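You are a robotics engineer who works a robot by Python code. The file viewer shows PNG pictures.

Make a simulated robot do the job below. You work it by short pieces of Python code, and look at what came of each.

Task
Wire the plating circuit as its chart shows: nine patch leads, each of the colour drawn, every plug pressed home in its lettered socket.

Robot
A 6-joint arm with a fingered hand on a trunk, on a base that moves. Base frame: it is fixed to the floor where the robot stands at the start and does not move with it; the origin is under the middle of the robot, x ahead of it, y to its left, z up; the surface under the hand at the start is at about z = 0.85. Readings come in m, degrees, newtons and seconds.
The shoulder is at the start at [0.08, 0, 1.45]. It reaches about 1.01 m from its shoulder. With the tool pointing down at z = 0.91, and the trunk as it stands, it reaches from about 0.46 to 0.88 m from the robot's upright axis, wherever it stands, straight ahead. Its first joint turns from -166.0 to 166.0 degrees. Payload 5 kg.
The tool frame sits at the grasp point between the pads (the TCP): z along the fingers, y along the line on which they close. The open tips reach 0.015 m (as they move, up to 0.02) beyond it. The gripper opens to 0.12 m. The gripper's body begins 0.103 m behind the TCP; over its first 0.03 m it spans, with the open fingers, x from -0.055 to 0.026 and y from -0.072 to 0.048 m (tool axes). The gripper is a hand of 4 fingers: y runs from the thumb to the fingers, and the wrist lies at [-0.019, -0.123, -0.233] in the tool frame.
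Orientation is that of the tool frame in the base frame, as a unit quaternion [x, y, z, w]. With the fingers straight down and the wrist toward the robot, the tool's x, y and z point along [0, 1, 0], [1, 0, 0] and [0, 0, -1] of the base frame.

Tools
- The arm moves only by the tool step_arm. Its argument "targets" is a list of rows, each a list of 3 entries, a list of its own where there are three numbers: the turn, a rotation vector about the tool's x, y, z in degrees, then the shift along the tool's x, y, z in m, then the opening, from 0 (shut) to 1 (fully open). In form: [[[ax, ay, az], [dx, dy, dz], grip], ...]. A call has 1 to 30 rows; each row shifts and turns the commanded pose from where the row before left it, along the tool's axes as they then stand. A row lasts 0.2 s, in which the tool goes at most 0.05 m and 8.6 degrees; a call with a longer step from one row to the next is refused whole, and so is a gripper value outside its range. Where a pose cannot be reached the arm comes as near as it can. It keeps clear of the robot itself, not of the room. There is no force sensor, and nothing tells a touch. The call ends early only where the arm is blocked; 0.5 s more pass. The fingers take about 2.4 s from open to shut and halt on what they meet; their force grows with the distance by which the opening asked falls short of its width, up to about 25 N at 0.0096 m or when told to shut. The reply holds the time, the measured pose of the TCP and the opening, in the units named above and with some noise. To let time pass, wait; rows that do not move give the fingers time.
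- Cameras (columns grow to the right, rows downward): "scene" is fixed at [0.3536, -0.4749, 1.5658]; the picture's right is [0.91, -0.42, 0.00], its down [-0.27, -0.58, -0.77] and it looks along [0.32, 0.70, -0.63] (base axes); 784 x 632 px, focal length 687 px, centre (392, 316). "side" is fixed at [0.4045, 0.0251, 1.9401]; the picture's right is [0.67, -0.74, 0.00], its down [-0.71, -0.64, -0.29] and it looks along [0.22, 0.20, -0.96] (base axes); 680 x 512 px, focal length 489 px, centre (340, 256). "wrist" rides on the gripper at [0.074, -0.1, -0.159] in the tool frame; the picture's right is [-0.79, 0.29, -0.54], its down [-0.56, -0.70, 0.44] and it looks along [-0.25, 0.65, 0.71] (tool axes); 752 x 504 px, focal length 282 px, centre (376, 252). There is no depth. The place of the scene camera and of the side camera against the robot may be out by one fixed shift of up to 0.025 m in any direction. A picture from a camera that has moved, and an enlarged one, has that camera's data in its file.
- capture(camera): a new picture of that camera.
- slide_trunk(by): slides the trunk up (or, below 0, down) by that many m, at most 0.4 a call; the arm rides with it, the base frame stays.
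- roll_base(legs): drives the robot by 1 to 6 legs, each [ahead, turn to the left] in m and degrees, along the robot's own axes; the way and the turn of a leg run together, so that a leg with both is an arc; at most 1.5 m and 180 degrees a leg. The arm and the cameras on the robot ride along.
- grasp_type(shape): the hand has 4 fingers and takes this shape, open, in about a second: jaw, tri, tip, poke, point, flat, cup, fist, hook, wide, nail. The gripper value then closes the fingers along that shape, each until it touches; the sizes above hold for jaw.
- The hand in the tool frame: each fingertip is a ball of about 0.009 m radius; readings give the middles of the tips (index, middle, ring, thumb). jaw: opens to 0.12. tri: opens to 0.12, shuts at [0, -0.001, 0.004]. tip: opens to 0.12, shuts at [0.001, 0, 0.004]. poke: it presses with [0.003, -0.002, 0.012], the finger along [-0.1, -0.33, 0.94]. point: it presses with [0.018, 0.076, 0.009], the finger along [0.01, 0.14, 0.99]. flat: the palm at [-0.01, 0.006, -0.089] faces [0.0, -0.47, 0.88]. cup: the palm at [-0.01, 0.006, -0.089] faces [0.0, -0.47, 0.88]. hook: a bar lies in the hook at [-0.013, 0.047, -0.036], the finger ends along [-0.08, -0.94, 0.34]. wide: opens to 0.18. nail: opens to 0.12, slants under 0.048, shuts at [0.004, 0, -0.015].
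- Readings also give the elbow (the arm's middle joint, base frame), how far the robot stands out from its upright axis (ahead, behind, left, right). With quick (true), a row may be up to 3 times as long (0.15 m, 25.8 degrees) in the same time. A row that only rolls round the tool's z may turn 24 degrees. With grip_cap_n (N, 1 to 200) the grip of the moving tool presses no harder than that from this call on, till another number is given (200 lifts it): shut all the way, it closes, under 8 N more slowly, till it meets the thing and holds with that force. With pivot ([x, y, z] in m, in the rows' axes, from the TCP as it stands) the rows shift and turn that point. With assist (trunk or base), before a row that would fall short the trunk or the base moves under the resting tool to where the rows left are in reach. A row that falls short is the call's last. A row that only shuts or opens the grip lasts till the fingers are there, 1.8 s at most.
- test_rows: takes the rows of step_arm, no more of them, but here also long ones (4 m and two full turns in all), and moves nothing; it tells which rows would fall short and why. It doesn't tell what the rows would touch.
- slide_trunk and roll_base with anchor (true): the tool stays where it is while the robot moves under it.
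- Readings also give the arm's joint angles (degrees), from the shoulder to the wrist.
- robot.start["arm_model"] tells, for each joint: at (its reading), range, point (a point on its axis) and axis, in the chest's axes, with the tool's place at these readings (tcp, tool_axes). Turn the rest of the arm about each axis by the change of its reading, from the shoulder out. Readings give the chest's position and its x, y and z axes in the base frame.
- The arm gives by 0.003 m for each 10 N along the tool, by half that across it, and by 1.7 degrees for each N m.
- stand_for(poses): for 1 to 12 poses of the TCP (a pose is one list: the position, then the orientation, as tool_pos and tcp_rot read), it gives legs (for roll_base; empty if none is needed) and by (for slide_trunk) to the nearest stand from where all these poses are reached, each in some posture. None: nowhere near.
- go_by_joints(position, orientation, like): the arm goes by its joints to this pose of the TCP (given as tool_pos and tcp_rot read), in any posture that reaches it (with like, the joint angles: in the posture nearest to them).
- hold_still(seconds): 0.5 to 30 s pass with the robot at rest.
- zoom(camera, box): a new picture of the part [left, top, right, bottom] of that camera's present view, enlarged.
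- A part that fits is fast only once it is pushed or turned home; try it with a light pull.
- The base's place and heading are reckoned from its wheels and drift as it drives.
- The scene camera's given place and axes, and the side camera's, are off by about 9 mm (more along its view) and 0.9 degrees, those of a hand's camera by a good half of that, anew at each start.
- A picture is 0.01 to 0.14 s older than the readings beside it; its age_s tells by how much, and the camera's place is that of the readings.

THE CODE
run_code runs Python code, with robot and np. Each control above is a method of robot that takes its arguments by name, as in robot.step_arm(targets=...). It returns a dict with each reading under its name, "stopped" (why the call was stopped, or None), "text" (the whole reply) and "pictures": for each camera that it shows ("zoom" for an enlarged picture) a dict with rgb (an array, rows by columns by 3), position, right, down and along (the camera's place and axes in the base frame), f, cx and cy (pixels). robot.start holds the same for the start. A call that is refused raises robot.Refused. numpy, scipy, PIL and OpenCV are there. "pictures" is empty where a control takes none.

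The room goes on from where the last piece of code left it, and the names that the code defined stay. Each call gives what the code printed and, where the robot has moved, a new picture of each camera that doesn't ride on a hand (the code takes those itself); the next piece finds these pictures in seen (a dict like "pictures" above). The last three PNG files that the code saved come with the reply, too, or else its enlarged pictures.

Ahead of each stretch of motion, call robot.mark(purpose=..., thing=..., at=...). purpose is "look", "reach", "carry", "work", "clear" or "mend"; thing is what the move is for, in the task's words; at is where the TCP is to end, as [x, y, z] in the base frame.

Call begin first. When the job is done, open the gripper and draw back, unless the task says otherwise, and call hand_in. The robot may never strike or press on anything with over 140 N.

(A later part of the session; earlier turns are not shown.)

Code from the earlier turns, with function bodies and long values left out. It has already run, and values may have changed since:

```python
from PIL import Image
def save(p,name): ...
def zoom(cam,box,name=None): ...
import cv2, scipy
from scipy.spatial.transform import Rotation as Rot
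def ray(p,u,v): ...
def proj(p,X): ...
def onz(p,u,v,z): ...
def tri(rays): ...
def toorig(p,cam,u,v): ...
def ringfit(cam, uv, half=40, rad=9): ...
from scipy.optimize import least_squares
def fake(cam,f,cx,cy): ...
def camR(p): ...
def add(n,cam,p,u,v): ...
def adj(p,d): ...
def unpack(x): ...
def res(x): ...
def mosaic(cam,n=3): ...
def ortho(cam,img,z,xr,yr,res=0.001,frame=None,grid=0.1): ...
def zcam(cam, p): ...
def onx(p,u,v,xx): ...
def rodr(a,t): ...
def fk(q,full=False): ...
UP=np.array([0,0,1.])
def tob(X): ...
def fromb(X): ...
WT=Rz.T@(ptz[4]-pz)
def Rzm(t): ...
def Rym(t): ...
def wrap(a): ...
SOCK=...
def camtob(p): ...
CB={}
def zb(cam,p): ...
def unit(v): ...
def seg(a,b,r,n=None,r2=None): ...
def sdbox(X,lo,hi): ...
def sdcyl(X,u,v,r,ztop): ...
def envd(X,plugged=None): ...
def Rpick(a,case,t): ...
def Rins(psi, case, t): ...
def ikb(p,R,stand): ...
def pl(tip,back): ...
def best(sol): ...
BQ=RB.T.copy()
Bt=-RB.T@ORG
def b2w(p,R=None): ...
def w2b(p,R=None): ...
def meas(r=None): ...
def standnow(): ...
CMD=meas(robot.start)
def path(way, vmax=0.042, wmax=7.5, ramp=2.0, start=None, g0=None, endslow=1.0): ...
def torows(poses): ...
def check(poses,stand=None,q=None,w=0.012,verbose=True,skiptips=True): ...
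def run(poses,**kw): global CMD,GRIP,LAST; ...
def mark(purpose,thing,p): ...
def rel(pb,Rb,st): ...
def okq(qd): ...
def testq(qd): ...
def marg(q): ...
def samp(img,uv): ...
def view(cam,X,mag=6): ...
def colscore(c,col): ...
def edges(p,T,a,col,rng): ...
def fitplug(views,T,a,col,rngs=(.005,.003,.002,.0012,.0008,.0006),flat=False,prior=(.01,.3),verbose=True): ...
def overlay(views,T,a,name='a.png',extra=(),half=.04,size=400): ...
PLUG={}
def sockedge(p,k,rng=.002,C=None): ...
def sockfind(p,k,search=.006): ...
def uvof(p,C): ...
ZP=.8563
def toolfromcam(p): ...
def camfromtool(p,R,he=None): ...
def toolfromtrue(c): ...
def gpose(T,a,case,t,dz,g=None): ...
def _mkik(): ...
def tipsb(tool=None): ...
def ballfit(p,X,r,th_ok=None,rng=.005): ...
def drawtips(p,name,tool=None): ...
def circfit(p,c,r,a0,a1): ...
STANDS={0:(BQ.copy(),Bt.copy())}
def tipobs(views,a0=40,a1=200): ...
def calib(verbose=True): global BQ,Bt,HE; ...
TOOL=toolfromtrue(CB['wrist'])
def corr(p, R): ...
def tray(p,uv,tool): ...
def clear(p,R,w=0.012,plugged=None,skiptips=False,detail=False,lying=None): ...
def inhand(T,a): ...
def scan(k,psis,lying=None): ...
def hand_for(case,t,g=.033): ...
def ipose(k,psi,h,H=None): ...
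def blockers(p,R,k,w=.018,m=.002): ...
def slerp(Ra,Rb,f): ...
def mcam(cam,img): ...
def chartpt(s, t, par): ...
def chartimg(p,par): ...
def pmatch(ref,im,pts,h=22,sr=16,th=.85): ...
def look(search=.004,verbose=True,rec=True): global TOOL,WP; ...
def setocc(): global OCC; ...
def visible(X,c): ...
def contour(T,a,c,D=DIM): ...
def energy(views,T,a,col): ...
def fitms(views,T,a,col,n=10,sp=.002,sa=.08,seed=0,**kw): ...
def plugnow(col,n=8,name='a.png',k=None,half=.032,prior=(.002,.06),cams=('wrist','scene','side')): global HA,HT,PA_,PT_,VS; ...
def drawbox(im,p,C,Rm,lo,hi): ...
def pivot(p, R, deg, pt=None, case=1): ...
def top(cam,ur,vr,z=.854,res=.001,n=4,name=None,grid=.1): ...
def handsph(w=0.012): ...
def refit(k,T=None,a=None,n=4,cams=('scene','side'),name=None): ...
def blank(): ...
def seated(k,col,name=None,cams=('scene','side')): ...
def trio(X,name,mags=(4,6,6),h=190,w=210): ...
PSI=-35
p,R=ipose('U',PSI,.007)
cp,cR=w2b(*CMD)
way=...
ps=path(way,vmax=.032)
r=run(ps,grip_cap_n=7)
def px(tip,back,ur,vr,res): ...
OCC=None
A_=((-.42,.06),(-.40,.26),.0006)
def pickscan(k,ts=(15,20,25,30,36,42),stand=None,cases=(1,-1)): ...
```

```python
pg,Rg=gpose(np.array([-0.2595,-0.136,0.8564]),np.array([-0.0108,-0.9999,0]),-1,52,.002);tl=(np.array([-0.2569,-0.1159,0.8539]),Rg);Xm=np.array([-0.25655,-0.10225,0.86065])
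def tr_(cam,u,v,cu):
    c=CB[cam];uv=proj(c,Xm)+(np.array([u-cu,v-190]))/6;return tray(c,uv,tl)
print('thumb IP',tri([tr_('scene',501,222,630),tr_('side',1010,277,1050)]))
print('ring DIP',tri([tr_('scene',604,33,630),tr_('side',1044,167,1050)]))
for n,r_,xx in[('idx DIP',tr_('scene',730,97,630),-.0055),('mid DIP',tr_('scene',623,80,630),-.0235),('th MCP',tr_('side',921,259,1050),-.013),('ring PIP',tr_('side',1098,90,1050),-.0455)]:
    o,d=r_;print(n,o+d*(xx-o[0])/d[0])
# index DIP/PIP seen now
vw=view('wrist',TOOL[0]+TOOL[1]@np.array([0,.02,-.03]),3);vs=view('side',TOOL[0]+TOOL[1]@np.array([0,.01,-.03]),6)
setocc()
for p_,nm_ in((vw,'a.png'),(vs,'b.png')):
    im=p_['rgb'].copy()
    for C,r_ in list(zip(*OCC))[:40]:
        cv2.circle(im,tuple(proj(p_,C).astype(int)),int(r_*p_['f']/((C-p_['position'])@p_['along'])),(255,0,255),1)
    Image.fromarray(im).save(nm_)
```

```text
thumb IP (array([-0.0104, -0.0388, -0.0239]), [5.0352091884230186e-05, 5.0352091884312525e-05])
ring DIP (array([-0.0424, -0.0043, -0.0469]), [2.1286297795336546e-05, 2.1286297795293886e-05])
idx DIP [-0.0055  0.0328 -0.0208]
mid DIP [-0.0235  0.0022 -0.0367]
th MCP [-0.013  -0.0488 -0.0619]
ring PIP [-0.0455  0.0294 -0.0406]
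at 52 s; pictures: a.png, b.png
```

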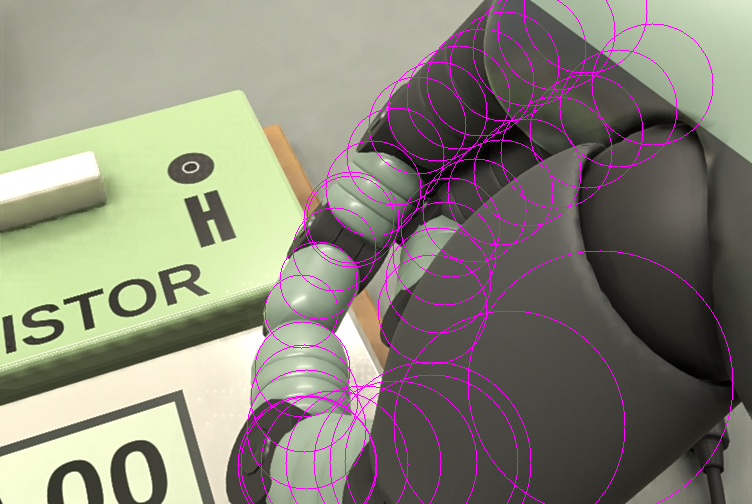

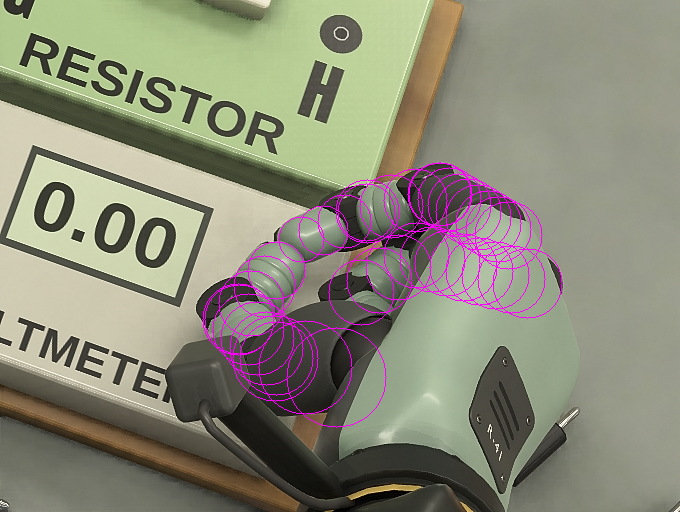

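```python
def handsph(w=0.012):
    o=(w-0.012)/2
    S={}
    S['index']=seg([.008,.039,-.095],[.006,.045+.4*o,-.044],.0115)+seg([.006,.045+.4*o,-.044],[.005,.028+o,-.0215],.011)+seg([.005,.028+o,-.0215],[.005,.0115+o,-.015],.0105,r2=.0085)
    S['thumb']=seg([0,-.038,-.095],[.002,-.048-.4*o,-.062],.017,r2=.015)+seg([.002,-.048-.4*o,-.062],[.002,-.0385-o,-.0245],.013)+seg([.002,-.0385-o,-.0245],[.003,-.0155-o,-.017],.0128,r2=.0105)
    S['middle']=seg([-.014,.041,-.092],[-.0135,.034,-.037],.012)+seg([-.0135,.034,-.037],[-.0135,.002,-.037],.012)+seg([-.0135,.002,-.037],[-.0118,-.004,-.056],.0105)
    S['ring']=seg([-.036,.039,-.095],[-.0355,.030,-.041],.012)+seg([-.0355,.030,-.041],[-.0335,-.004,-.046],.012)+seg([-.0335,-.004,-.046],[-.033,-.008,-.065],.0105)
    S['palm']=sum([seg([xx,.03,-.103],[xx,-.055,-.14],.019) for xx in(-.041,-.016,.01)],[])+seg([-.0195,-.062,-.152],[-.0195,-.1,-.2],.042)
    S['cam']=[np.array([.077,-.115,-.171,.0185]),np.array([.075,-.109,-.165,.0175])]+seg([.075,-.118,-.175],[0,-.1,-.2],.010)
    S['wrist']=[np.r_[WT,.085]]
    return np.array(sum(S.values(),[])),sum([[k]*len(v) for k,v in S.items()],[])
HS={}
PINCH=np.array([0.004,-0.001,-0.0158])
def zrange(p,R,st,m=8):
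    zs=[z for z in np.arange(1.24,1.561,.02) if best(ikb(p,R,(st[0],st[1],st[2],z)))>m];return '%d-%d'%(round(zs[0]*100),round(zs[-1]*100)) if zs else None
ST2=(-.745,-.13,20)
for k in SOCK:
    o=[]
    for psi in np.arange(-30,166,15):
        p,R=ipose(k,psi,-.0138,hand_for(1,29,.032));b=blockers(p,R,k,.016)
        if b is not None: o.append('%d%s[%s]'%(psi,':'+b if b else '',zrange(p,R,ST2) or ''))
    print(k,' '.join(o))
for k in PLUG:
    p,R=gpose(*PLUG[k],1,24,.004);print(k,zrange(p,R,ST2,4),clear(p,R,.02,skiptips=True,detail=True,lying={kk:v for kk,v in PLUG.items() if kk!=k})[:2])
blank()
```

```text
A -30[] -15[] 0[] 15[] 30[] 45[124-126] 60[124-136] 75[124-142] 90[124-142] 105[124-140] 120:L[124-134] 135[] 150:C[]
B -30[] -15[] 0[] 15[] 30[124-134] 45[124-142] 60[124-148] 75[124-150] 90[124-150] 120:CM[124-140] 135:C[124-130] 150:CD[]
C -15[] 0:J[] 15:B[124-132] 30:B[124-142] 45:B[124-148] 60:B[124-152] 75[124-154] 90[124-152] 105[124-148] 120:N[124-142] 135[124-132] 150:E[]
D -15[] 0:K[124-132] 15[124-144] 30[124-150] 45[124-154] 60[124-156] 75[124-156] 90[124-154] 120:ERS[124-142] 135:E[124-132] 150:EF[]
E -15[124-126] 0:L[124-138] 15:D[124-148] 30:D[124-152] 45:D[124-156] 60:D[124-156] 75[124-156] 90[124-154] 120:T[124-140] 135[124-130]
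F -15[124-136] 0:M[124-144] 15[124-152] 30[124-156] 45[124-156] 60[124-156] 75[124-156] 90[124-150] 105[124-144] 120:GU[124-134] 135:G[] 150:GH[] 165[]
G -15[124-138] 0:P[124-146] 15:F[124-152] 30:F[124-156] 45:F[124-156] 60:F[124-156] 150[] 165[]
H -30:F[124-126] -15[124-138] 0:S[124-146] 15[124-152] 30[124-154] 120[] 135[] 150[] 165[]
J -30[] -15[] 0[] 15[] 30[124-132] 45[124-142] 60[124-148] 75[124-152] 90[124-154] 150:L[124-136] 165[]
K -30[] -15[] 0[124-126] 15[124-138] 30[124-148] 90[124-156] 105[124-156] 120:L[124-154] 135:L[124-150] 150:LM[124-142] 165[126-130]
L -30:JK[] -15[124-124] 0[124-138] 15:K[124-146] 30:K[124-154] 45:K[124-156] 60:K[124-156] 75[124-156]
M -15[124-140] 0[124-148] 105:N[124-156] 120:N[124-156] 135:N[124-150] 150:NPS[136-142] 165[]
N -30:LM[128-136] -15[124-144] 0[124-152] 15[124-156] 30:M[124-156] 45:M[124-156] 60:M[124-156] 75:MP[124-156] 90:P[124-156]
P -30:LM[126-138] -15:N[124-146] 0:MN[124-154] 15:MN[124-156] 30:MN[124-156] 45:N[124-156] 165[]
R 120:S[124-152] 135:S[138-144] 150:TU[] 165:S[]
S -15:R[124-152] 0:R[124-156] 90:R[124-156] 105:RT[124-156] 120:T[124-150] 135:T[140-142] 150:TU[] 165[]
T -30:NRS[124-146] -15[124-152] 0:R[124-156] 15:R[124-156] 30:RS[124-156] 45:S[124-156] 60:S[124-156] 75:S[124-156] 90[124-156] 105[124-154] 120[130-146] 135[] 150[] 165[]
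U -30:RS[124-146] -15[124-154] 0[124-156] 15[124-156] 30[124-156] 45[124-156] 60[124-156] 75[124-156] 90[124-152] 105[124-144] 120[134-134] 135[] 150[] 165[]
R1a 124-156 [(-0.004, 'R1b', 'thumb'), (0.0041, 'table', 'thumb')]
R1b 124-156 [(0.0041, 'R1a', 'index'), (0.0041, 'table', 'thumb')]
R2a None [(-0.0099, 'board', 'thumb'), (-0.0027, 'mod', 'thumb')]
R2b None [(-0.0036, 'R2a', 'thumb'), (0.0041, 'table', 'thumb')]
K1b None [(0.0041, 'table', 'thumb'), (0.0202, 'R2b', 'ring')]
B1a 144-144 [(-0.0106, 'board', 'thumb'), (-0.0072, 'mod', 'thumb')]
B1b 156-156 [(0.0041, 'table', 'thumb'), (0.0089, 'K2b', 'thumb')]
K2a 124-156 [(-0.0042, 'K2b', 'thumb'), (-0.0017, 'B2a', 'ring')]
K2b 126-156 [(0.0028, 'B2b', 'ring'), (0.0038, 'K2a', 'index')]
B2a 124-156 [(-0.0093, 'B1a', 'index'), (-0.0057, 'board', 'ring')]
B2b 128-156 [(0.0041, 'table', 'thumb'), (0.0057, 'B2a', 'index')]
K3a 124-150 [(0.0041, 'table', 'thumb'), (0.0048, 'K3b', 'index')]
K3b 124-150 [(-0.0039, 'K3a', 'thumb'), (0.002, 'R3a', 'ring')]
R3a 124-150 [(0.0041, 'table', 'thumb'), (0.0043, 'R3b', 'index')]
R3b 124-152 [(-0.0043, 'R3a', 'thumb'), (-0.0028, 'R4a', 'ring')]
R4a None [(0.0041, 'R4b', 'index'), (0.0041, 'table', 'thumb')]
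R4b None [(-0.0044, 'R4a', 'thumb'), (0.0041, 'table', 'thumb')]
at 52 s; pictures: z.png
```

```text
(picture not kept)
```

```python
ST2=(-.736,-.14,19)
for k in 'KUTRSBCDEFGH':
    o=[]
    for psi in np.arange(45,-151,-15):
        p,R=ipose(k,psi,-.006,hand_for(-1,37,.0345));b=blockers(p,R,k,.014,.001)
        p2,R2=ipose(k,psi,-.0138,hand_for(-1,50,.033));b2=blockers(p2,R2,k,.016,.001)
        if b is not None and b2 is not None and zrange(p,R,ST2): o.append('%d%s[%s]'%(psi,':'+''.join(sorted(set(b+b2))) if b+b2 else '',zrange(p,R,ST2) or ''))
    print(k,' '.join(o))
for t in(32,35,37,40,45,50):
    print(t,[clear(*ipose('K',-90,-d,hand_for(-1,t,.0345)),.012) for d in(.006,.0138)])
for k in('K1b','B1b','B1a','R2a','R2b','R4a','R4b'):
    p,R=gpose(*PLUG[k],-1,32,.004);print(k,zrange(p,R,ST2,4),clear(p,R,.02,skiptips=True,detail=True,lying={kk:v for kk,v in PLUG.items() if kk!=k})[:2])
blank()
```

```text
K 
U 15[124-128] 0[124-140] -15[124-148] -30[124-156] -45[124-156] -60[124-156] -75[124-156] -105[124-156] -120[124-156] -135[124-152]
T -105:S[124-156] -120:S[124-156] -135:S[130-150]
R 
S 
B 
C 
D 
E 
F 
G 
H -15[124-136] -30[124-144] -45[124-150] -60[124-154]
32 [(-0.0031, 'mod', 'ring'), (-0.0109, 'mod', 'ring')]
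35 [(-0.0009, 'mod', 'ring'), (-0.0087, 'mod', 'ring')]
37 [(0.0006, 'mod', 'ring'), (-0.0072, 'mod', 'ring')]
40 [(0.0029, 'mod', 'ring'), (-0.0049, 'mod', 'ring')]
45 [(0.0064, 'lamp', 'thumb'), (-0.0009, 'mod', 'ring')]
50 [(0.0065, 'lamp', 'thumb'), (0.0031, 'mod', 'ring')]
K1b 146-156 [(0.0054, 'table', 'thumb'), (0.0273, 'R2b', 'thumb')]
B1b 146-156 [(0.0054, 'table', 'thumb'), (0.0107, 'K2b', 'index')]
B1a 124-156 [(-0.0074, 'mod', 'index'), (-0.0066, 'board', 'index')]
R2a 124-156 [(-0.0031, 'board', 'index'), (-0.0028, 'R2b', 'thumb')]
R2b 124-156 [(0.0033, 'R2a', 'index'), (0.0054, 'table', 'thumb')]
R4a 124-156 [(-0.0028, 'R4b', 'thumb'), (0.0054, 'table', 'thumb')]
R4b 124-156 [(0.0027, 'R4a', 'index'), (0.0054, 'table', 'thumb')]
at 52 s; pictures: z.png
```

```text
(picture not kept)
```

```python
for k in 'KTRSBCDEFG':
    o=[]
    for psi in np.arange(45,-151,-15):
        p,R=ipose(k,psi,-.006,hand_for(-1,40,.0345));b=blockers(p,R,k,.014,.001)
        p2,R2=ipose(k,psi,-.0138,hand_for(-1,52,.033));b2=blockers(p2,R2,k,.016,.001)
        if b is not None and b2 is not None and zrange(p,R,ST2): o.append('%d%s[%s]'%(psi,':'+''.join(sorted(set(b+b2))) if b+b2 else '',zrange(p,R,ST2) or ''))
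    print(k,' '.join(o))
p,R=gpose(*PLUG['K1b'],-1,32,.004)
pre=p+UP*.10+np.array([-.03,0,0])
cp,cR=w2b(*CMD)
way=[(cp+np.array([-.04,.0,.06]),slerp(cR,R,.15),.1),(np.array([-.22,-.17,1.0]),slerp(cR,R,.7),.19),(pre,R,.19)]
ps=path(way);_,_,_,qe=check(ps)
for s_ in np.linspace(0,1,5):
    th=np.radians(40*s_);ch=.123*s_*np.sinc(th/2/np.pi);hd_=np.radians(-20.9)+th/2;s0=standnow()
    for z in(1.45,1.47):
        st_=(s0[0]+ch*np.cos(hd_),s0[1]+ch*np.sin(hd_),s0[2]+40*s_,z);print(np.round(st_,3),round(best(ikb(pre,R,st_))),round(best(ikb(p,R,st_))),end=' | ')
    print()
blank()
```

```text
K 45:L[124-138] 30[124-148] 15:L[124-154] 0:L[124-156] -30:L[124-156] -45:L[124-156] -60[124-156] -75[124-152] -90[124-144]
T 30[126-134] 15[124-144] 0:U[124-152] -15:U[124-156] -30[124-156] -45[124-156] -60[124-156] -75[124-156] -90[124-156] -105:S[124-156] -120:S[124-156] -135:S[132-152] -150[142-144]
R 45:S[130-132] 30[124-142] 15:S[124-150] 0:S[124-156] -15:ST[124-156] -30:ST[124-156] -45:S[124-156]
S 30[126-140] 15:T[124-148] 0:T[124-154] -15:T[124-156] -30:T[124-156] -45:T[124-156] -60:T[124-156] -75:RT[124-156] -90:R[124-156] -150[142-142]
B 15:C[124-138] 0:C[124-146] -15:C[124-150] -30:C[124-152] -45:C[124-150] -60[124-146] -75[124-140] -90:K[124-128]
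C 15[124-140] 0:D[124-148] -15:D[124-152] -30[124-154] -45[124-154] -60[124-152] -105:L[124-124]
D 15:E[124-140] 0:E[124-148] -15:E[124-154] -30:E[124-156] -45:E[124-156] -60:N[124-156] -75:N[124-154] -90:M[124-148] -105:M[124-140] -120[124-128]
E -60[124-156] -105:NP[124-146] -120:DN[124-136]
F 15:G[124-132] 0:G[124-142] -15:G[124-150] -30:G[124-156] -45:G[124-156] -60[124-156] -75[124-156] -90:S[124-156] -105:RS[124-150] -120:R[124-142]
G -120:FS[124-144] -135:FS[124-134]
rows 13 margin -1 maxdq 10 elbow z 1.09 clear (0.0407, 'mod', 'ring', 0) q_end [ -47.   36.    0.   62.  -47. -116.   57.]
[ -0.859  -0.137 -21.033   1.45 ] -1 -99 | [ -0.859  -0.137 -21.033   1.47 ] 1 -99 | 
[ -0.829  -0.145 -11.033   1.45 ] -4 12 | [ -0.829  -0.145 -11.033   1.47 ] -2 16 | 
[-0.799 -0.149 -1.033  1.45 ] -7 8 | [-0.799 -0.149 -1.033  1.47 ] -5 11 | 
[-0.768 -0.146  8.967  1.45 ] -9 5 | [-0.768 -0.146  8.967  1.47 ] -7 8 | 
[-0.738 -0.139 18.967  1.45 ] -10 3 | [-0.738 -0.139 18.967  1.47 ] -8 6 |
at 52 s; pictures: z.png
```

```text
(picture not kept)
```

```python
s0=standnow()
def stand_at(s_,z):
    th=np.radians(40*s_);ch=.123*s_*np.sinc(th/2/np.pi);hd_=np.radians(s0[2])+th/2;return (s0[0]+ch*np.cos(hd_),s0[1]+ch*np.sin(hd_),s0[2]+40*s_,z)
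pre,Rp=gpose(*PLUG['K1b'],-1,8,.085);pre=pre+np.array([-.03,-.02,0])
print([round(best(ikb(pre,Rp,stand_at(s_,1.45)))) for s_ in np.linspace(0,1,5)],round(best(ikb(pre,Rp,stand_at(1,1.51)))),round(best(ikb(p,R,stand_at(1,1.51)))))
way=[(cp+np.array([-.04,.0,.05]),slerp(cR,Rp,.1),.08),(np.array([-.21,-.19,.975]),slerp(cR,Rp,.7),.19),(pre,Rp,.19)]
ps=path(way);mm,_,cl,qe=check(ps)
assert mm>3 and cl[0]>.01
mark('reach','second plug of the black lead',pre)
run(ps)
r=robot.roll_base(legs=[[.123,40]],anchor=True);LAST=r;print(r['stopped'],r['robot x, y, heading'],standnow(),w2b(*meas())[0],w2b(*CMD)[0])
r=robot.slide_trunk(by=.06,anchor=True);LAST=r;print(r['text'])
STANDS[1]=(BQ.copy(),Bt.copy());STAND=1
PRI=(.01,.03);look(.008);calib();PRI=(.004,.01);look();print(TOOL[0],w2b(*meas())[0],w2b(*CMD)[0],standnow());blank()
```

```text
[10, 8, 6, 5, 5] 13 11
rows 12 margin 10 maxdq 12 elbow z 1.07 clear (0.0395, 'mod', 'ring', 0) q_end [ -44.   21.    0.   88.  -39. -105.   64.]
t 55.0 at [-0.2492 -0.0756  0.927 ] err mm [-0.1  0.3  0.8] deg [-0.21  0.1   0.1 ] grip 0.0229 chest z 1.4497
None [0.1052, 0.0412, 40.0] (np.float64(-0.7406667217593373), np.float64(-0.13764187023163246), np.float64(19.050974197026484), np.float64(1.449658845172693)) [-0.2515 -0.0735  0.9257] [-0.2492 -0.0758  0.9262]
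time: 63.3
tool_pos: [0.5459, 0.2769, 0.925]
tcp_rot: [0.884, 0.462, -0.062, 0.033]
grip_width: 0.0229
shape: nail
fingertips: [[0.0047, 0.0208, -0.0141], [-0.0111, -0.0046, -0.0567], [-0.0334, -0.0087, -0.0648], [0.0031, -0.021, -0.0165]]
joint angles: [-3.4, 1.3, 0.0, 104.5, -38.8, -101.8, 66.0]
elbow: [0.2081, 0.1262, 1.1047]
trunk travel left (down, up): [-0.789, 0.051]
robot x, y, heading: [0.1052, 0.0412, 40.0]
stands out: [0.567, 0.296, 0.338, 0.338]
chest position: [0.1131, 0.0419, 1.5108]
chest axes: [[0.7652, 0.6438, -0.0001], [-0.6438, 0.7652, 0.0], [0.0, 0.0, 1.0]]
sockets FGHMNPRSTU chart 0 / 0 res 0.12 cam shift [ 1.05  0.56 -0.9 ] [ 0.09 -0.02  0.19] sd [0.09 0.05 0.09]
HE [-0.99 -4.14 -1.22] [ 0.12  0.39 -0.1 ] stand shift [ 1.26  0.45 -0.8 ] [ 0.03 -0.01  0.23] rms 1.00
sockets FGHMNPRSTU chart 0 / 0 res 0.21 cam shift [-0.09 -0.19  0.16] [ 0.07 -0.02  0.01] sd [0.09 0.05 0.09]
[-0.2499 -0.0746  0.9256] [-0.2495 -0.0734  0.9245] [-0.2476 -0.0756  0.9254] (np.float64(-0.7376114589478311), np.float64(-0.13976963809633372), np.float64(19.274252237446444), np.float64(1.5101836175866048))
at 63 s; pictures: scene, side, z.png
```

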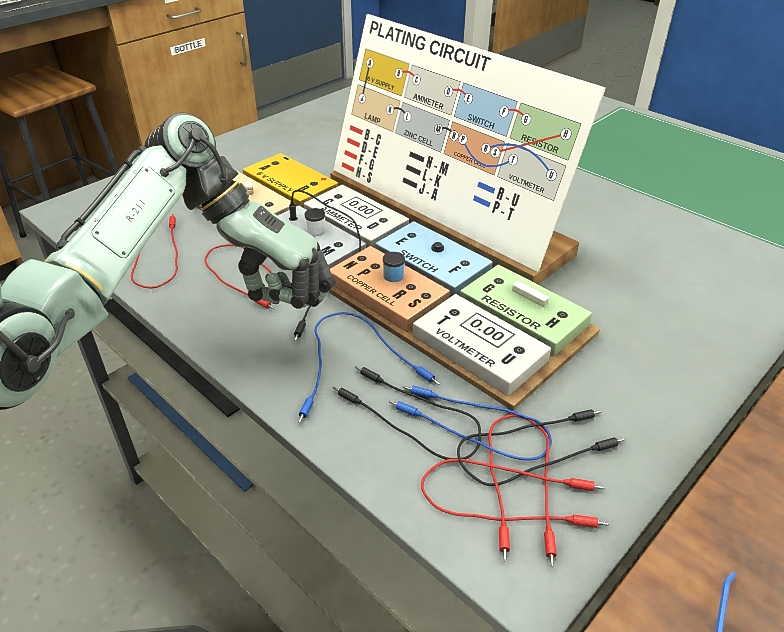

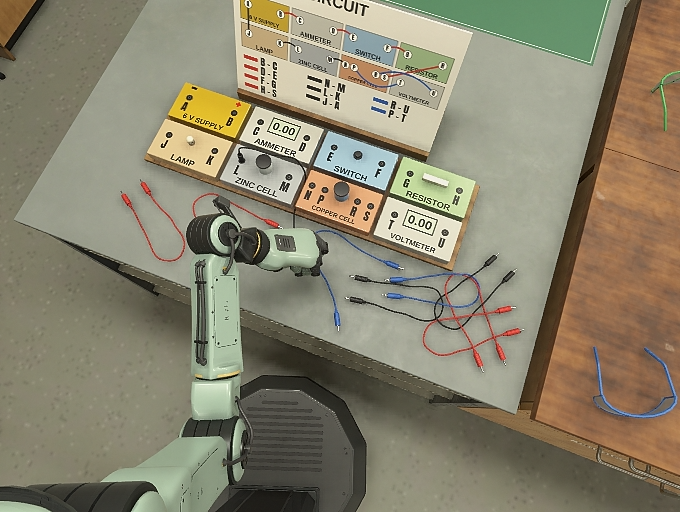

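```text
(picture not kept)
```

```python
G=.035
CMD=(meas()[0]-np.array([0,0,.0005]),CMD[1])
refit('K1b',cams=('wrist','scene'))
p,R=gpose(*PLUG['K1b'],-1,32,.0025);p=p-R[:,1]*.001
ps=path([(p+UP*.04+np.array([-.008,0,0]),slerp(w2b(*CMD)[1],R,.8),.14),(p+UP*.014,R,.14)],vmax=.03);check(ps)
mark('reach','second plug of the black lead',p)
r=run(ps);print(r['fingertips'])
look();print(TOOL[0],p+UP*.014,tipsb()[[0,3]]);trio(tipsb()[[0,3]].mean(0),'a.png')
```

```text
K1b energy [np.float64(62.3), np.float64(62.2), np.float64(62.2), np.float64(62.1), np.float64(62.0)] tip spread mm [0.   0.01 0.02]
plug tip [-0.2429 -0.0703  0.8564] axis [-0.8324 -0.5541 -0.0041] inl [59, 51] sd mm [0.03 0.02 0.03]
rows 6 margin 7 maxdq 12 elbow z 1.11 clear (0.0179, 'table', 'thumb', 5) q_end [  -6.   20.    0.   65.  -43. -105.   67.]
t 64.9 at [-0.2245 -0.0595  0.863 ] err mm [-0.9 -2.   1.5] deg [-0.21  0.26  0.51] grip 0.016 chest z 1.5107
[[0.0043, 0.0169, -0.0157], [-0.0126, -0.0038, -0.0565], [-0.0328, -0.0076, -0.0657], [0.003, -0.0186, -0.0172]]
sockets PS chart 0 / 0 res 0.01 cam shift [-0.29  0.56  0.61] [-0.1  -0.02 -0.1 ] sd [2.47 1.51 1.85]
[-0.2243 -0.0598  0.8634] [-0.2235 -0.0575  0.8615] [[-0.2049 -0.0671  0.8744]
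 [-0.225  -0.0378  0.8763]]
at 65 s; pictures: scene, side, a.png
```

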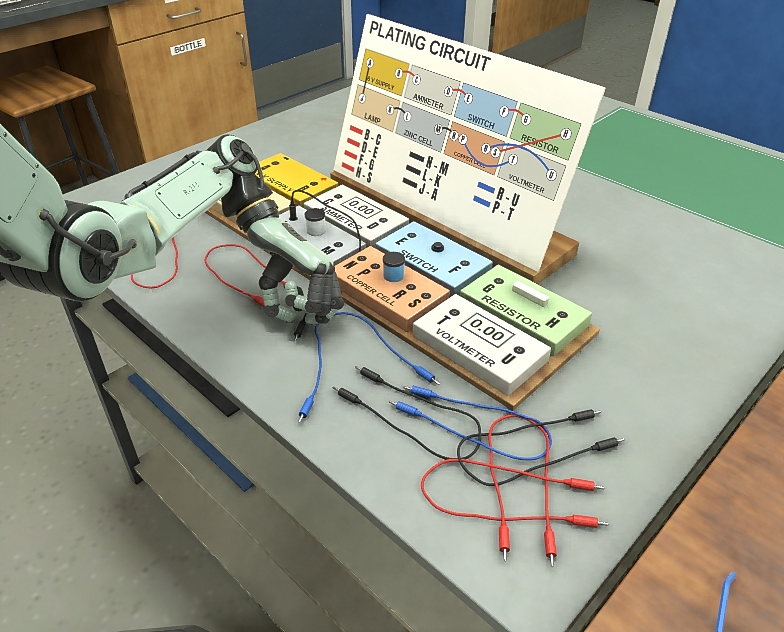

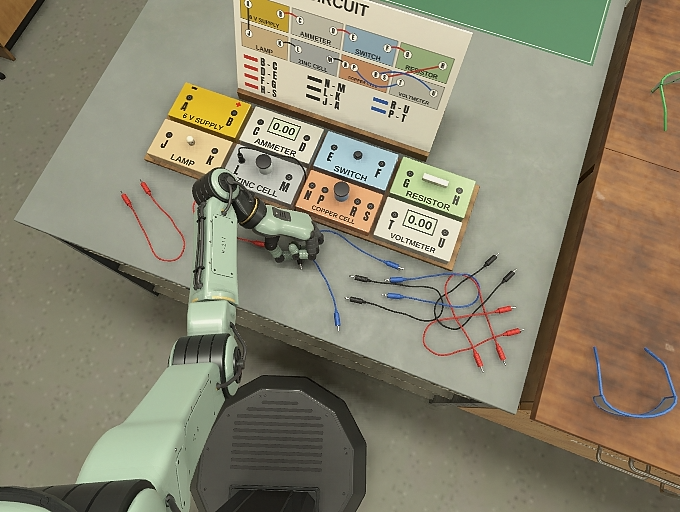

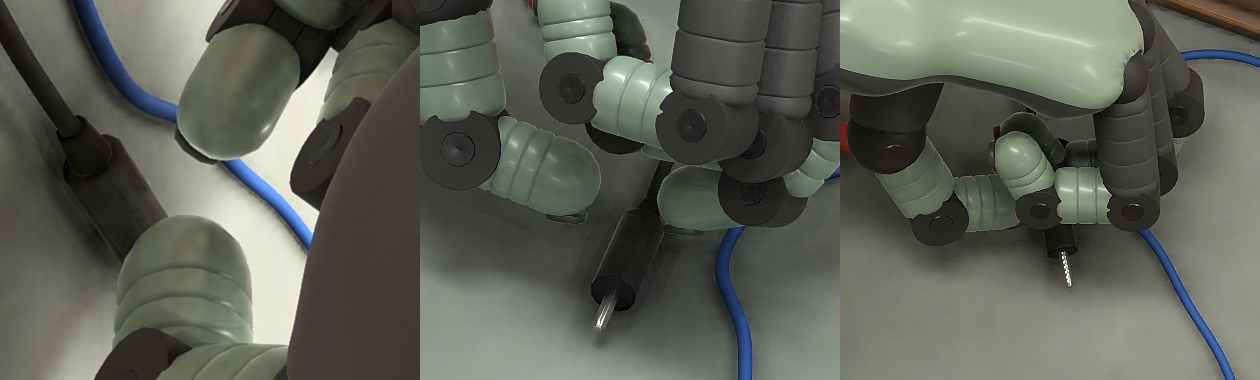

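```python
pc,Rc=corr(p+UP*.0005,R)
ps=path([(pc+UP*.008,Rc,.14),(pc,Rc,.14)],vmax=.008)+[(pc,Rc,0)]
mark('reach','second plug of the black lead',p)
r=run(ps,grip_cap_n=5);print(r['fingertips'])
look();print(TOOL[0],tipsb()[[0,3]]);trio(tipsb()[[0,3]].mean(0),'b.png')
HT,HA=inhand(*PLUG['K1b'])
mark('carry','black plug to socket K',pc+UP*.025)
r=run(path([(pc+UP*.025+np.array([-.008,0,0]),Rc,0)],vmax=.008));print(r['fingertips'])
T,a=plugnow('K')
```

```text
t 67.2 at [-0.2213 -0.0562  0.8486] err mm [ 1.4 -1.1  2.5] deg [-0.33 -0.14  0.31] grip 0.0088 chest z 1.5107
[[0.0055, 0.0136, -0.0153], [-0.0115, -0.004, -0.0623], [-0.0325, -0.0083, -0.0715], [0.0025, -0.0143, -0.0166]]
no landmarks
[-0.2224 -0.0573  0.8495] [[-0.2043 -0.0616  0.8596]
 [-0.2212 -0.0394  0.8622]]
t 68.8 at [-0.232  -0.0554  0.8726] err mm [-1.3 -0.2  1.5] deg [-0.25  0.09  0.25] grip 0.0077 chest z 1.5107
[[0.0046, 0.0121, -0.0154], [-0.0108, -0.0039, -0.0642], [-0.0329, -0.007, -0.0731], [0.0025, -0.0143, -0.0166]]
sockets PST chart 0 / 0 res 0.22 cam shift [-0.5  -0.14  0.34] [-0.05  0.   -0.09] sd [1.19 0.58 1.25]
energy [np.float64(38.3), np.float64(38.0), np.float64(37.8), np.float64(37.5), np.float64(37.4)] tip spread mm [0.01 0.03 0.05]
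plug tip [-0.2522 -0.0687  0.8783] axis [-0.8309 -0.5545 -0.0464] inl [15, 38, 11] sd mm [0.04 0.04 0.05]
in hand [-0.0226 -0.0007  0.0085] [-0.8233  0.0034  0.5677] t=34.6
at 69 s; pictures: scene, side, b.png, a.png
```

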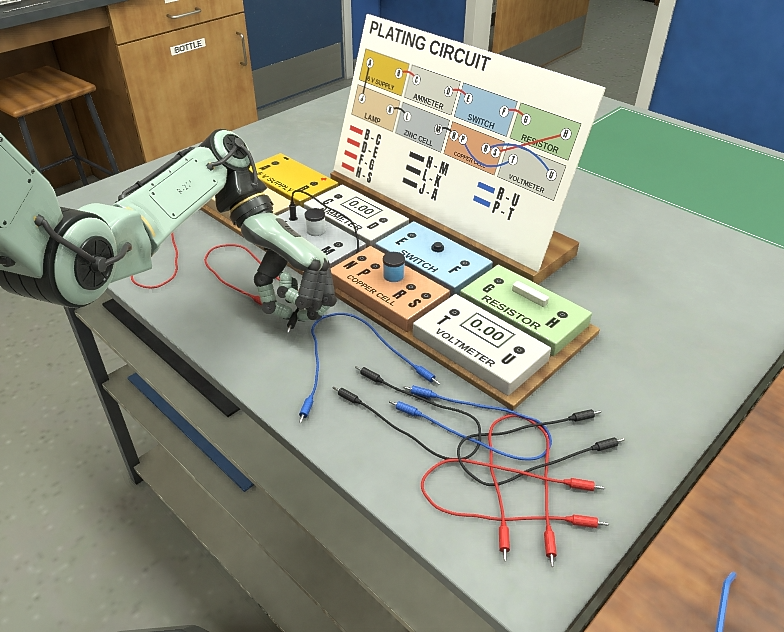

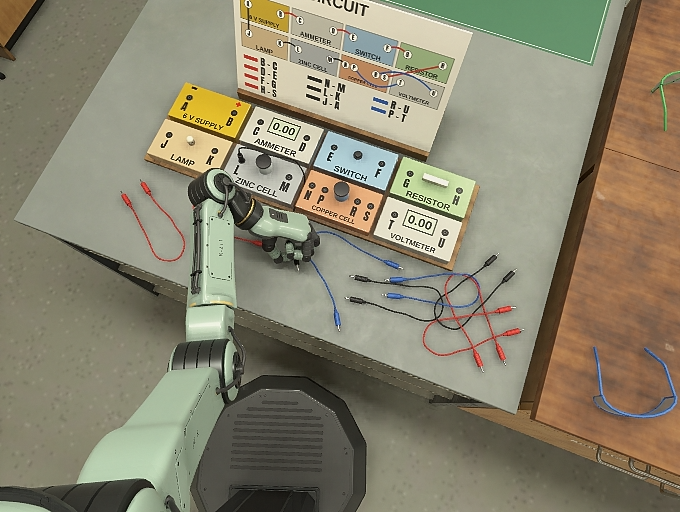

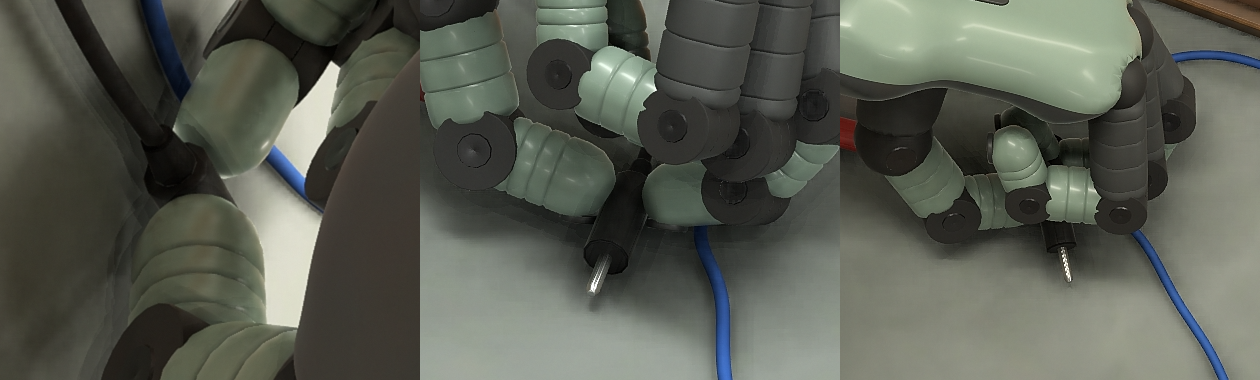

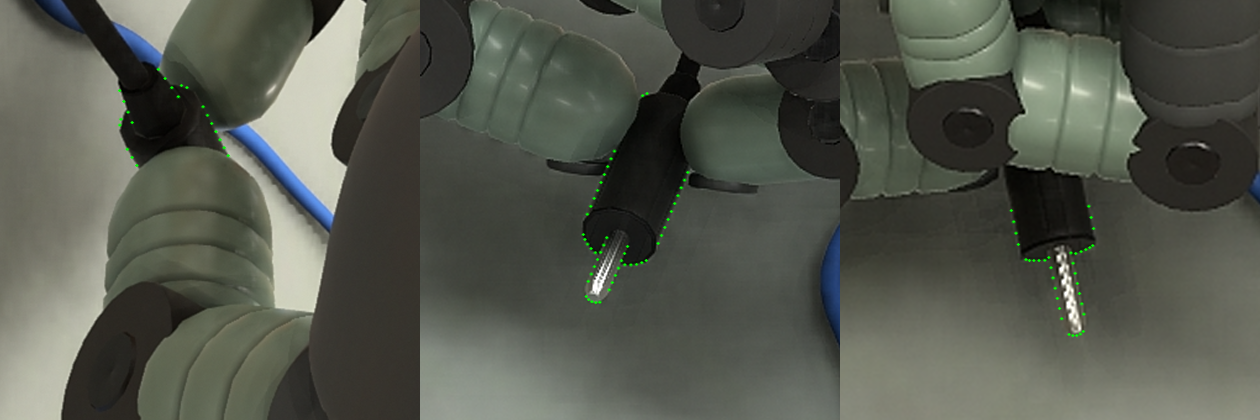

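```python
PSI=-72
def ipose(k,psi,h,H=None,lean=0):
    # plug over socket k, pin tip h above it; lean>0 tips the plug's top away from the hand
    ht,ha=H or (HT,HA)
    y=np.array([np.cos(np.radians(psi)),np.sin(np.radians(psi)),0]);yt=unit(np.array([0,1,0])-ha*ha[1])
    R=np.stack([-UP,y,np.cross(-UP,y)],1)@np.stack([ha,yt,np.cross(ha,yt)],1).T
    R=Rot.from_rotvec(y*np.radians(lean)*np.sign(ha[0])).as_matrix()@R
    return SOCK[k]+UP*h-R@ht,R
for psi in(-60,-70,-80):
    p,R=ipose('K',psi,-.006,lean=5);print(psi,round(best(ikb(p,R,standnow()))),clear(p,R,.014,detail=True))
p,R=ipose('K',PSI,.007,lean=5);cp,cR=w2b(*CMD)
way=[(np.array([-.26,-.02,.95]),slerp(cR,R,.2),0),(np.array([-.275,.07,.99]),slerp(cR,R,.35),0),(np.array([-.255,.19,.94]),slerp(cR,R,.45),0)]
ps=path(way,vmax=.03);mm,_,cl,_=check(ps);assert mm>2
mark('carry','black plug to socket K',ps[-1][0])
r=run(ps);print(r['fingertips'])
T,a=plugnow('K');save(view('scene',np.array([-.13,.14,.9]),3),'b.png')
```

```text
-60 39 [(0.004, 'mod', 'ring'), (0.0054, 'pL', 'index'), (0.0222, 'lamp', 'thumb'), (0.029, 'board', 'ring')]
-70 27 [(0.004, 'mod', 'ring'), (0.0057, 'pL', 'index'), (0.0157, 'lamp', 'thumb'), (0.029, 'board', 'ring')]
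-80 -99 [(0.004, 'mod', 'ring'), (0.0098, 'lamp', 'thumb'), (0.0106, 'pL', 'index'), (0.029, 'board', 'ring')]
rows 13 margin -5 maxdq 9 elbow z 1.11 clear (0.0354, 'table', 'thumb', 0) q_end [ -33.   19.    0.   82.  -40. -111.  106.]
Traceback (most recent call last):
  File "code63", line 14, in <module>
    ps=path(way,vmax=.03);mm,_,cl,_=check(ps);assert mm>2
                                                     ^^^^
AssertionError
at 69 s; pictures: none, as the robot has not moved
```

```python
PSI=-66;p,R=ipose('K',PSI,.007,lean=5)
for fr in((.35,.55,.6),(.4,.62,.68),(.45,.7,.75)):
    way=[(np.array([-.255,-.02,.935]),slerp(cR,R,fr[0]),0),(np.array([-.275,.07,.985]),slerp(cR,R,fr[1]),0),(np.array([-.255,.19,.94]),slerp(cR,R,fr[2]),0)]
    ps=path(way,vmax=.03);mm,_,cl,_=check(ps)
    if mm>5: break
assert mm>5
mark('carry','black plug to socket K',ps[-1][0])
r=run(ps);print(r['fingertips'])
T,a=plugnow('K');save(view('scene',np.array([-.13,.14,.9]),3),'b.png')
```

```text
rows 14 margin 7 maxdq 9 elbow z 1.10 clear (0.032, 'table', 'thumb', 0) q_end [ -35.   12.    0.   90.  -43. -103.  113.]
t 72.1 at [-0.2587  0.1882  0.9406] err mm [-3.7 -1.8  0.6] deg [-0.43  0.12  0.42] grip 0.0 chest z 1.5107
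[[0.0058, 0.0071, -0.0133], [-0.0115, -0.0028, -0.0667], [-0.0322, -0.006, -0.0752], [0.0031, -0.0076, -0.0178]]
sockets BCEFGHJKMNPRSTU chart 40 / 40 res 0.40 cam shift [-0.7   0.38  0.55] [-0.1   0.06 -0.02] sd [0.06 0.06 0.08]
energy [np.float64(4.0), np.float64(3.9), np.float64(3.9), np.float64(2.2), np.float64(2.1)] tip spread mm [0.23 0.17 2.76]
plug tip [-0.2771  0.1821  0.9217] axis [-0.4984 -0.2184 -0.839 ] inl [4, 8, 0] sd mm [0.17 0.77 0.52]
in hand [-0.024  -0.0036  0.0128] [-0.7662 -0.0676  0.639 ] t=39.8
at 72 s; pictures: scene, side, a.png, b.png
```

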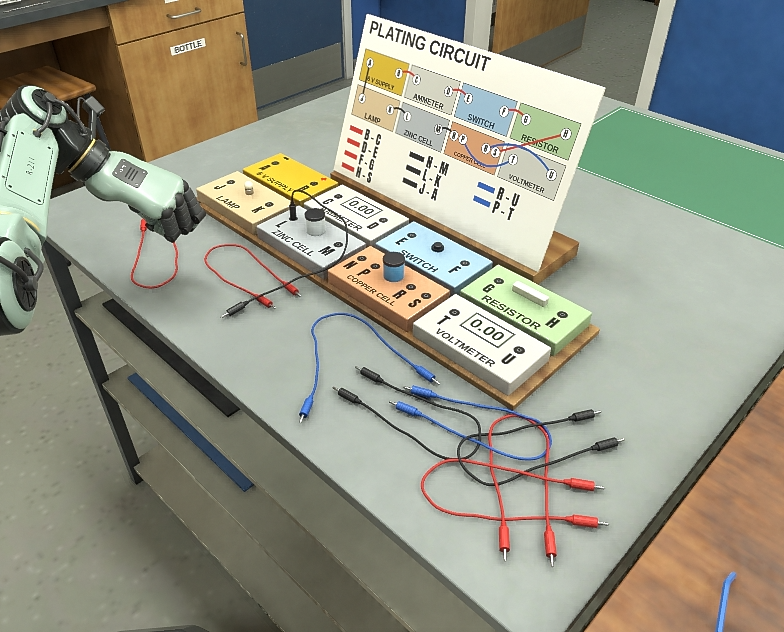

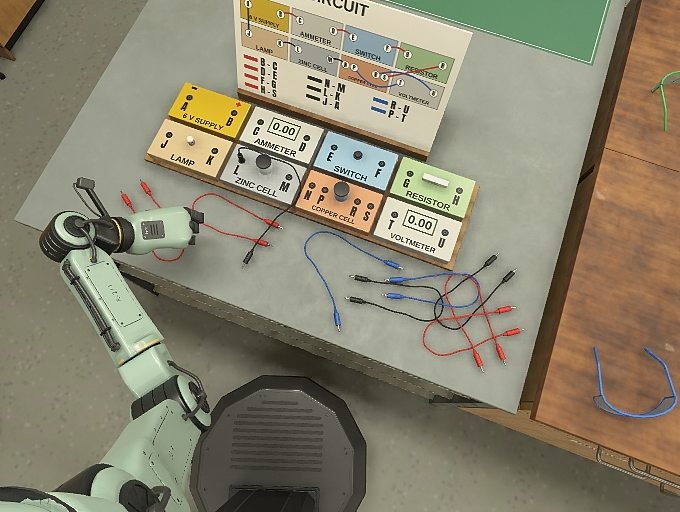

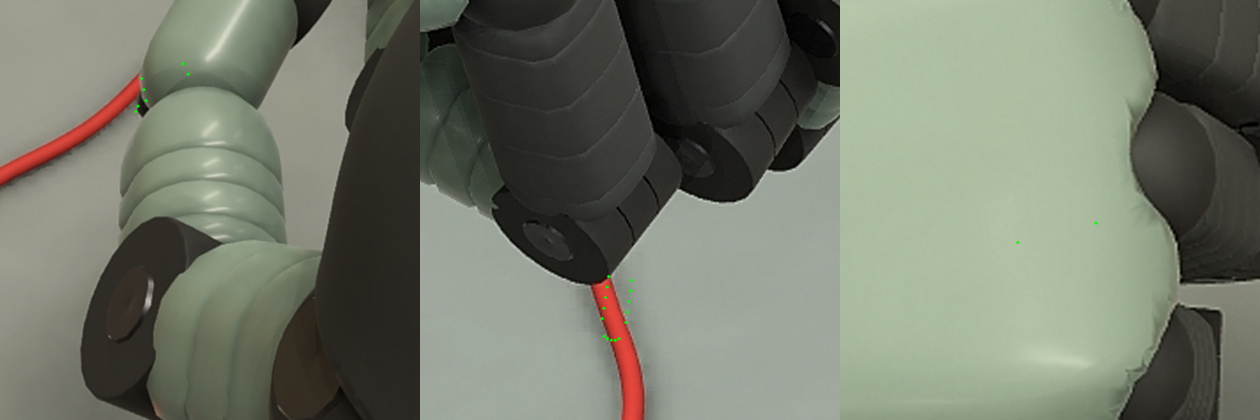

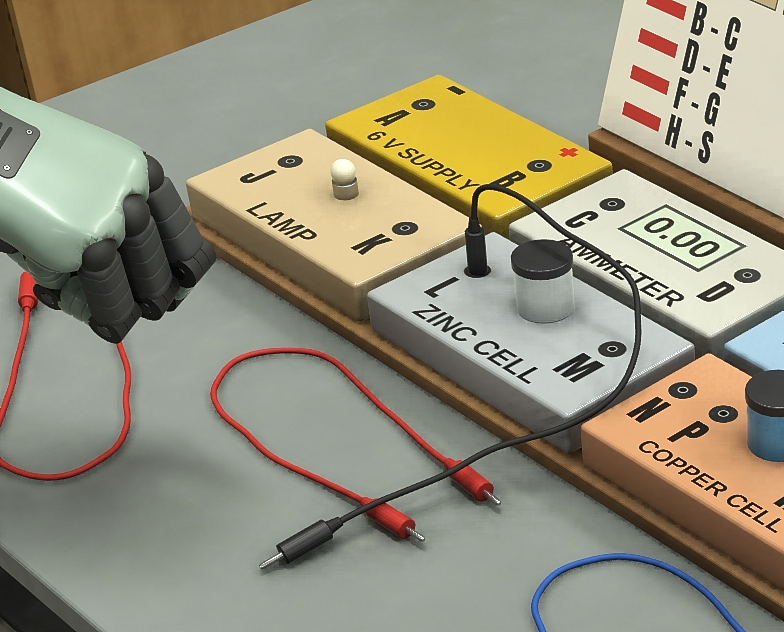

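```python
OCC=None
pz_=dict(CB['scene']);Tt=onz(pz_,222,317,ZP);Tb=onz(pz_,250,301,ZP)
refit('K1b',Tt,unit(Tt-Tb),cams=('scene','side'),name='a.png')
refit('R2a');refit('R2b')
G=.033
pickscan('K1b',ts=(12,17),cases=(1,))
for psi in(80,85,90,95,100,105,110):
    H=(np.array([0.0336,-0.0056,-0.0028]),unit([0.96,-0.10,0.262]))
    p,R=ipose('K',psi,-.0138,H,lean=5);print(psi,round(best(ikb(p,R,standnow()))),zrange(p,R,standnow()),clear(p,R,.014,detail=True))
print(w2b(*meas())[0]-w2b(*CMD)[0])
```

```text
K1b energy [np.float64(70.5), np.float64(70.4), np.float64(70.0), np.float64(67.5), np.float64(40.2)] tip spread mm [0.07 0.2  0.3 ]
plug tip [-0.2883  0.0575  0.8547] axis [-0.9785  0.143  -0.1485] inl [58, 54] sd mm [0.03 0.03 0.05]
R2a energy [np.float64(68.6), np.float64(68.6), np.float64(68.5), np.float64(68.4), np.float64(68.3)] tip spread mm [0.02 0.   0.04]
plug tip [-0.1663  0.0066  0.8566] axis [-0.0829 -0.9965  0.0075] inl [54, 40] sd mm [0.04 0.05 0.07]
R2b energy [np.float64(66.8), np.float64(66.7), np.float64(66.6), np.float64(66.6), np.float64(66.6)] tip spread mm [0.   0.   0.01]
plug tip [-0.2146  0.0116  0.8565] axis [ 0.039  -0.9992  0.003 ] inl [52, 44] sd mm [0.03 0.04 0.06]
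K1b 1 12 marg 25 [ 15.  12.   0.  76.  39. -90. -74.] [(0.0051, 'table', 'thumb'), (0.0068, 'R2b', 'ring')]
K1b 1 17 marg 23 [ 15.  14.   0.  71.  40. -92. -73.] [(0.0034, 'R2b', 'ring'), (0.0047, 'table', 'thumb')]
80 43 124-156 [(0.0024, 'lamp', 'index'), (0.0073, 'mod', 'thumb'), (0.0145, 'table', 'cam'), (0.0194, 'pL', 'thumb')]
85 43 124-156 [(0.0055, 'lamp', 'index'), (0.0073, 'mod', 'thumb'), (0.0145, 'table', 'cam'), (0.017, 'pL', 'thumb')]
90 43 124-156 [(0.0073, 'mod', 'thumb'), (0.0088, 'lamp', 'index'), (0.0145, 'table', 'cam'), (0.0151, 'pL', 'thumb')]
95 42 124-156 [(0.0073, 'mod', 'thumb'), (0.0115, 'lamp', 'index'), (0.0134, 'pL', 'thumb'), (0.0145, 'table', 'cam')]
100 41 124-156 [(0.0073, 'mod', 'thumb'), (0.0108, 'pL', 'thumb'), (0.0141, 'lamp', 'index'), (0.0145, 'table', 'cam')]
105 38 124-156 [(0.0073, 'mod', 'thumb'), (0.008, 'pL', 'thumb'), (0.0145, 'table', 'cam'), (0.0162, 'lamp', 'index')]
110 35 124-156 [(0.0048, 'pL', 'thumb'), (0.0073, 'mod', 'thumb'), (0.0145, 'table', 'cam'), (0.0186, 'lamp', 'index')]
[-0.0037 -0.0018  0.0006]
at 72 s; pictures: a.png
```

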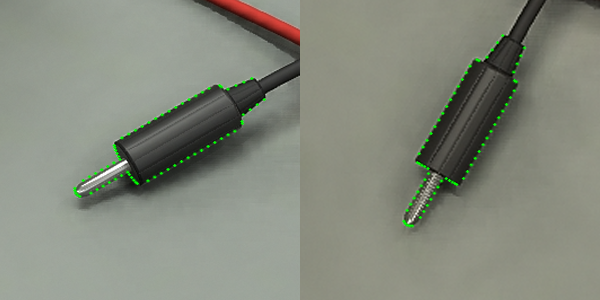

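```python
HIST=[]
def applyD(Dv,d,c):
    global CMD,HIST
    D=Rot.from_rotvec(Dv).as_matrix();f=lambda n:(D@(n[0]-c)+c+d,D@n[1])
    CMD=f(CMD);HIST=[(f(n),m) for n,m in HIST]
def learn():
    HIST.append((CMD,meas()));c=CMD[0].copy();H=HIST[-14:]
    def f(x):
        D=Rot.from_rotvec(x[:3]).as_matrix();r=[x[:3]/.004,x[3:]/.003]
        for n,m in H: r+=[(D@(n[0]-c)+c+x[3:]+np.array([0,0,.0007])-m[0])/.0008,Rot.from_matrix(D@n[1]@m[1].T).as_rotvec()/.003]
        return np.concatenate(r)
    s=least_squares(f,np.zeros(6),x_scale=1e-3);applyD(s.x[:3],s.x[3:],c)
applyD(BQ.T@np.radians([-.3,.15,.39]),BQ.T@np.array([-.0032,-.0013,-.0003]),CMD[0].copy());learn()
def pick(k,t,way=(),g=None,op=.17,dz=.003,thing=None,case=1,purpose='reach',yaw=0,dy=0,go=True,up=.03):
    # flowing reach to just above the plug
    T,a=PLUG[k];a=Rzm(np.radians(yaw))@a;C=T-PLUG[k][1]*(g or G)
    p,R=gpose(C+unit([a[0],a[1],0])*.03,a,case,t,dz,.03);p=p+R[:,1]*dy
    ps=path(list(way(p,R) if callable(way) else way)+[(p+UP*up,R,op),(p+UP*.012,R,op)],endslow=2);mm,dq,cl,_=check(ps)
    print('grasp clear',clear(p,R,round(op*.12,3),skiptips=True,detail=True,lying={kk:v for kk,v in PLUG.items() if kk!=k})[:3],'marg %.0f'%best(ikb(p,R,standnow())))
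    if not go: return p,R,ps
    assert mm>1 and cl[0]>.002
    mark(purpose,thing,p);run(ps);learn();return p,R,ps
def grab(k,p,R,thing,op=.17,lift=(0,0,.025),purpose='reach',cap=9):
    global HT,HA
    look();pc,Rc=corr(p,R);print('corr mm',np.round((pc-p)*1e3,1))
    r=run(path([(pc+UP*.006,Rc,op),(pc,Rc,op)],vmax=.008)+[(pc,Rc,0)],grip_cap_n=5);print(r['fingertips'],'tips z',tipsb(w2b(*meas()))[[0,3],2])
    T,a=PLUG[k];tp,tR=w2b(*meas());HT,HA=tR.T@(T-tp),tR.T@a
    mark('carry',thing,pc+np.array(lift))
    r=run(path([(pc+np.array(lift),Rc,0)],vmax=.008),grip_cap_n=cap);print(r['fingertips'])
    return plugnow(k[0])
cp,cR=w2b(*CMD)
p,R,ps=pick('K1b',11,way=lambda p,R:[((cp+p)/2+np.array([-.02,0,.05]),slerp(cR,R,.55),.17)],thing='second plug of the black lead',purpose='mend',go=False)
print(robot.test_rows(targets=torows(ps))['text'][:300]);blank()
```

```text
rows 23 margin 11 maxdq 13 elbow z 1.10 clear (0.0162, 'table', 'thumb', 22) q_end [ 15.  11.   0.  79.  38. -91. -73.]
grasp clear [(0.0042, 'table', 'thumb'), (0.0065, 'R2b', 'ring'), (0.0376, 'R2a', 'ring')] marg 26
every row is in reach
fingertips at the last pose, as now bent (base frame): [[0.491, 0.401, 0.871], [0.52, 0.397, 0.92], [0.543, 0.399, 0.924], [0.498, 0.387, 0.873]]
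at 72 s; pictures: scene, side, z.png
```

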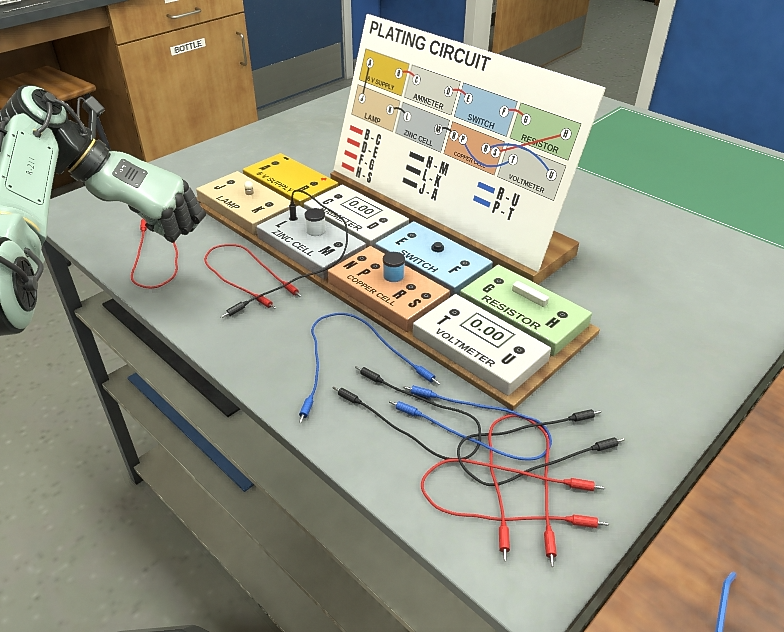

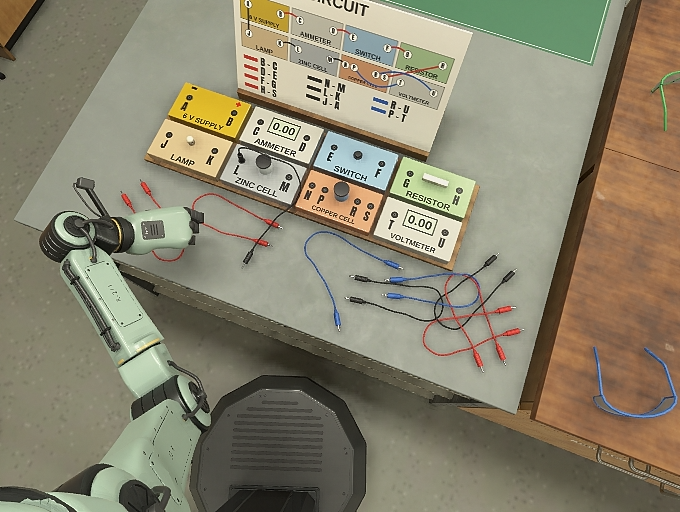

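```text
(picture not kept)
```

```python
p,R,ps=pick('K1b',11,way=lambda p,R:[((cp+p)/2+np.array([-.02,0,.05]),slerp(cR,R,.55),.17)],thing='second plug of the black lead',purpose='mend',dz=.0037)
T,a=grab('K1b',p,R,'black plug to socket K')
```

```text
rows 23 margin 12 maxdq 13 elbow z 1.10 clear (0.0169, 'table', 'thumb', 22) q_end [ 15.  11.   0.  80.  38. -91. -73.]
grasp clear [(0.0049, 'table', 'thumb'), (0.0072, 'R2b', 'ring'), (0.0379, 'R2a', 'ring')] marg 26
t 77.2 at [-0.2538  0.0549  0.8558] err mm [1.2 1.3 0.1] deg [ 0.09 -0.06  0.07] grip 0.0198 chest z 1.5107
no landmarks
corr mm [-0.6  0.1 -0.7]
t 79.5 at [-0.2558  0.0547  0.8427] err mm [-0.3  1.  -0.4] deg [ 0.14 -0.07  0.1 ] grip 0.0077 chest z 1.5107
[[0.0046, 0.0112, -0.015], [-0.0111, -0.0042, -0.0602], [-0.0329, -0.0077, -0.0705], [0.0024, -0.015, -0.0176]] tips z [0.8583 0.8604]
t 81.1 at [-0.2564  0.0546  0.8691] err mm [-0.9  0.9  1. ] deg [ 0.14 -0.07  0.1 ] grip 0.0064 chest z 1.5107
[[0.0046, 0.0112, -0.015], [-0.0107, -0.0029, -0.0694], [-0.0325, -0.0062, -0.078], [0.0024, -0.015, -0.0176]]
no landmarks
energy [np.float64(55.0), np.float64(54.0), np.float64(52.4), np.float64(52.1), np.float64(51.5)] tip spread mm [0.06 0.23 0.21]
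plug tip [-0.2881  0.0556  0.8786] axis [-0.9736  0.0984 -0.2057] inl [24, 29, 34] sd mm [0.03 0.05 0.07]
in hand [ 0.0343 -0.0028 -0.003 ] [ 0.9207 -0.0427  0.3879] t=22.8
at 81 s; pictures: scene, side, a.png
```

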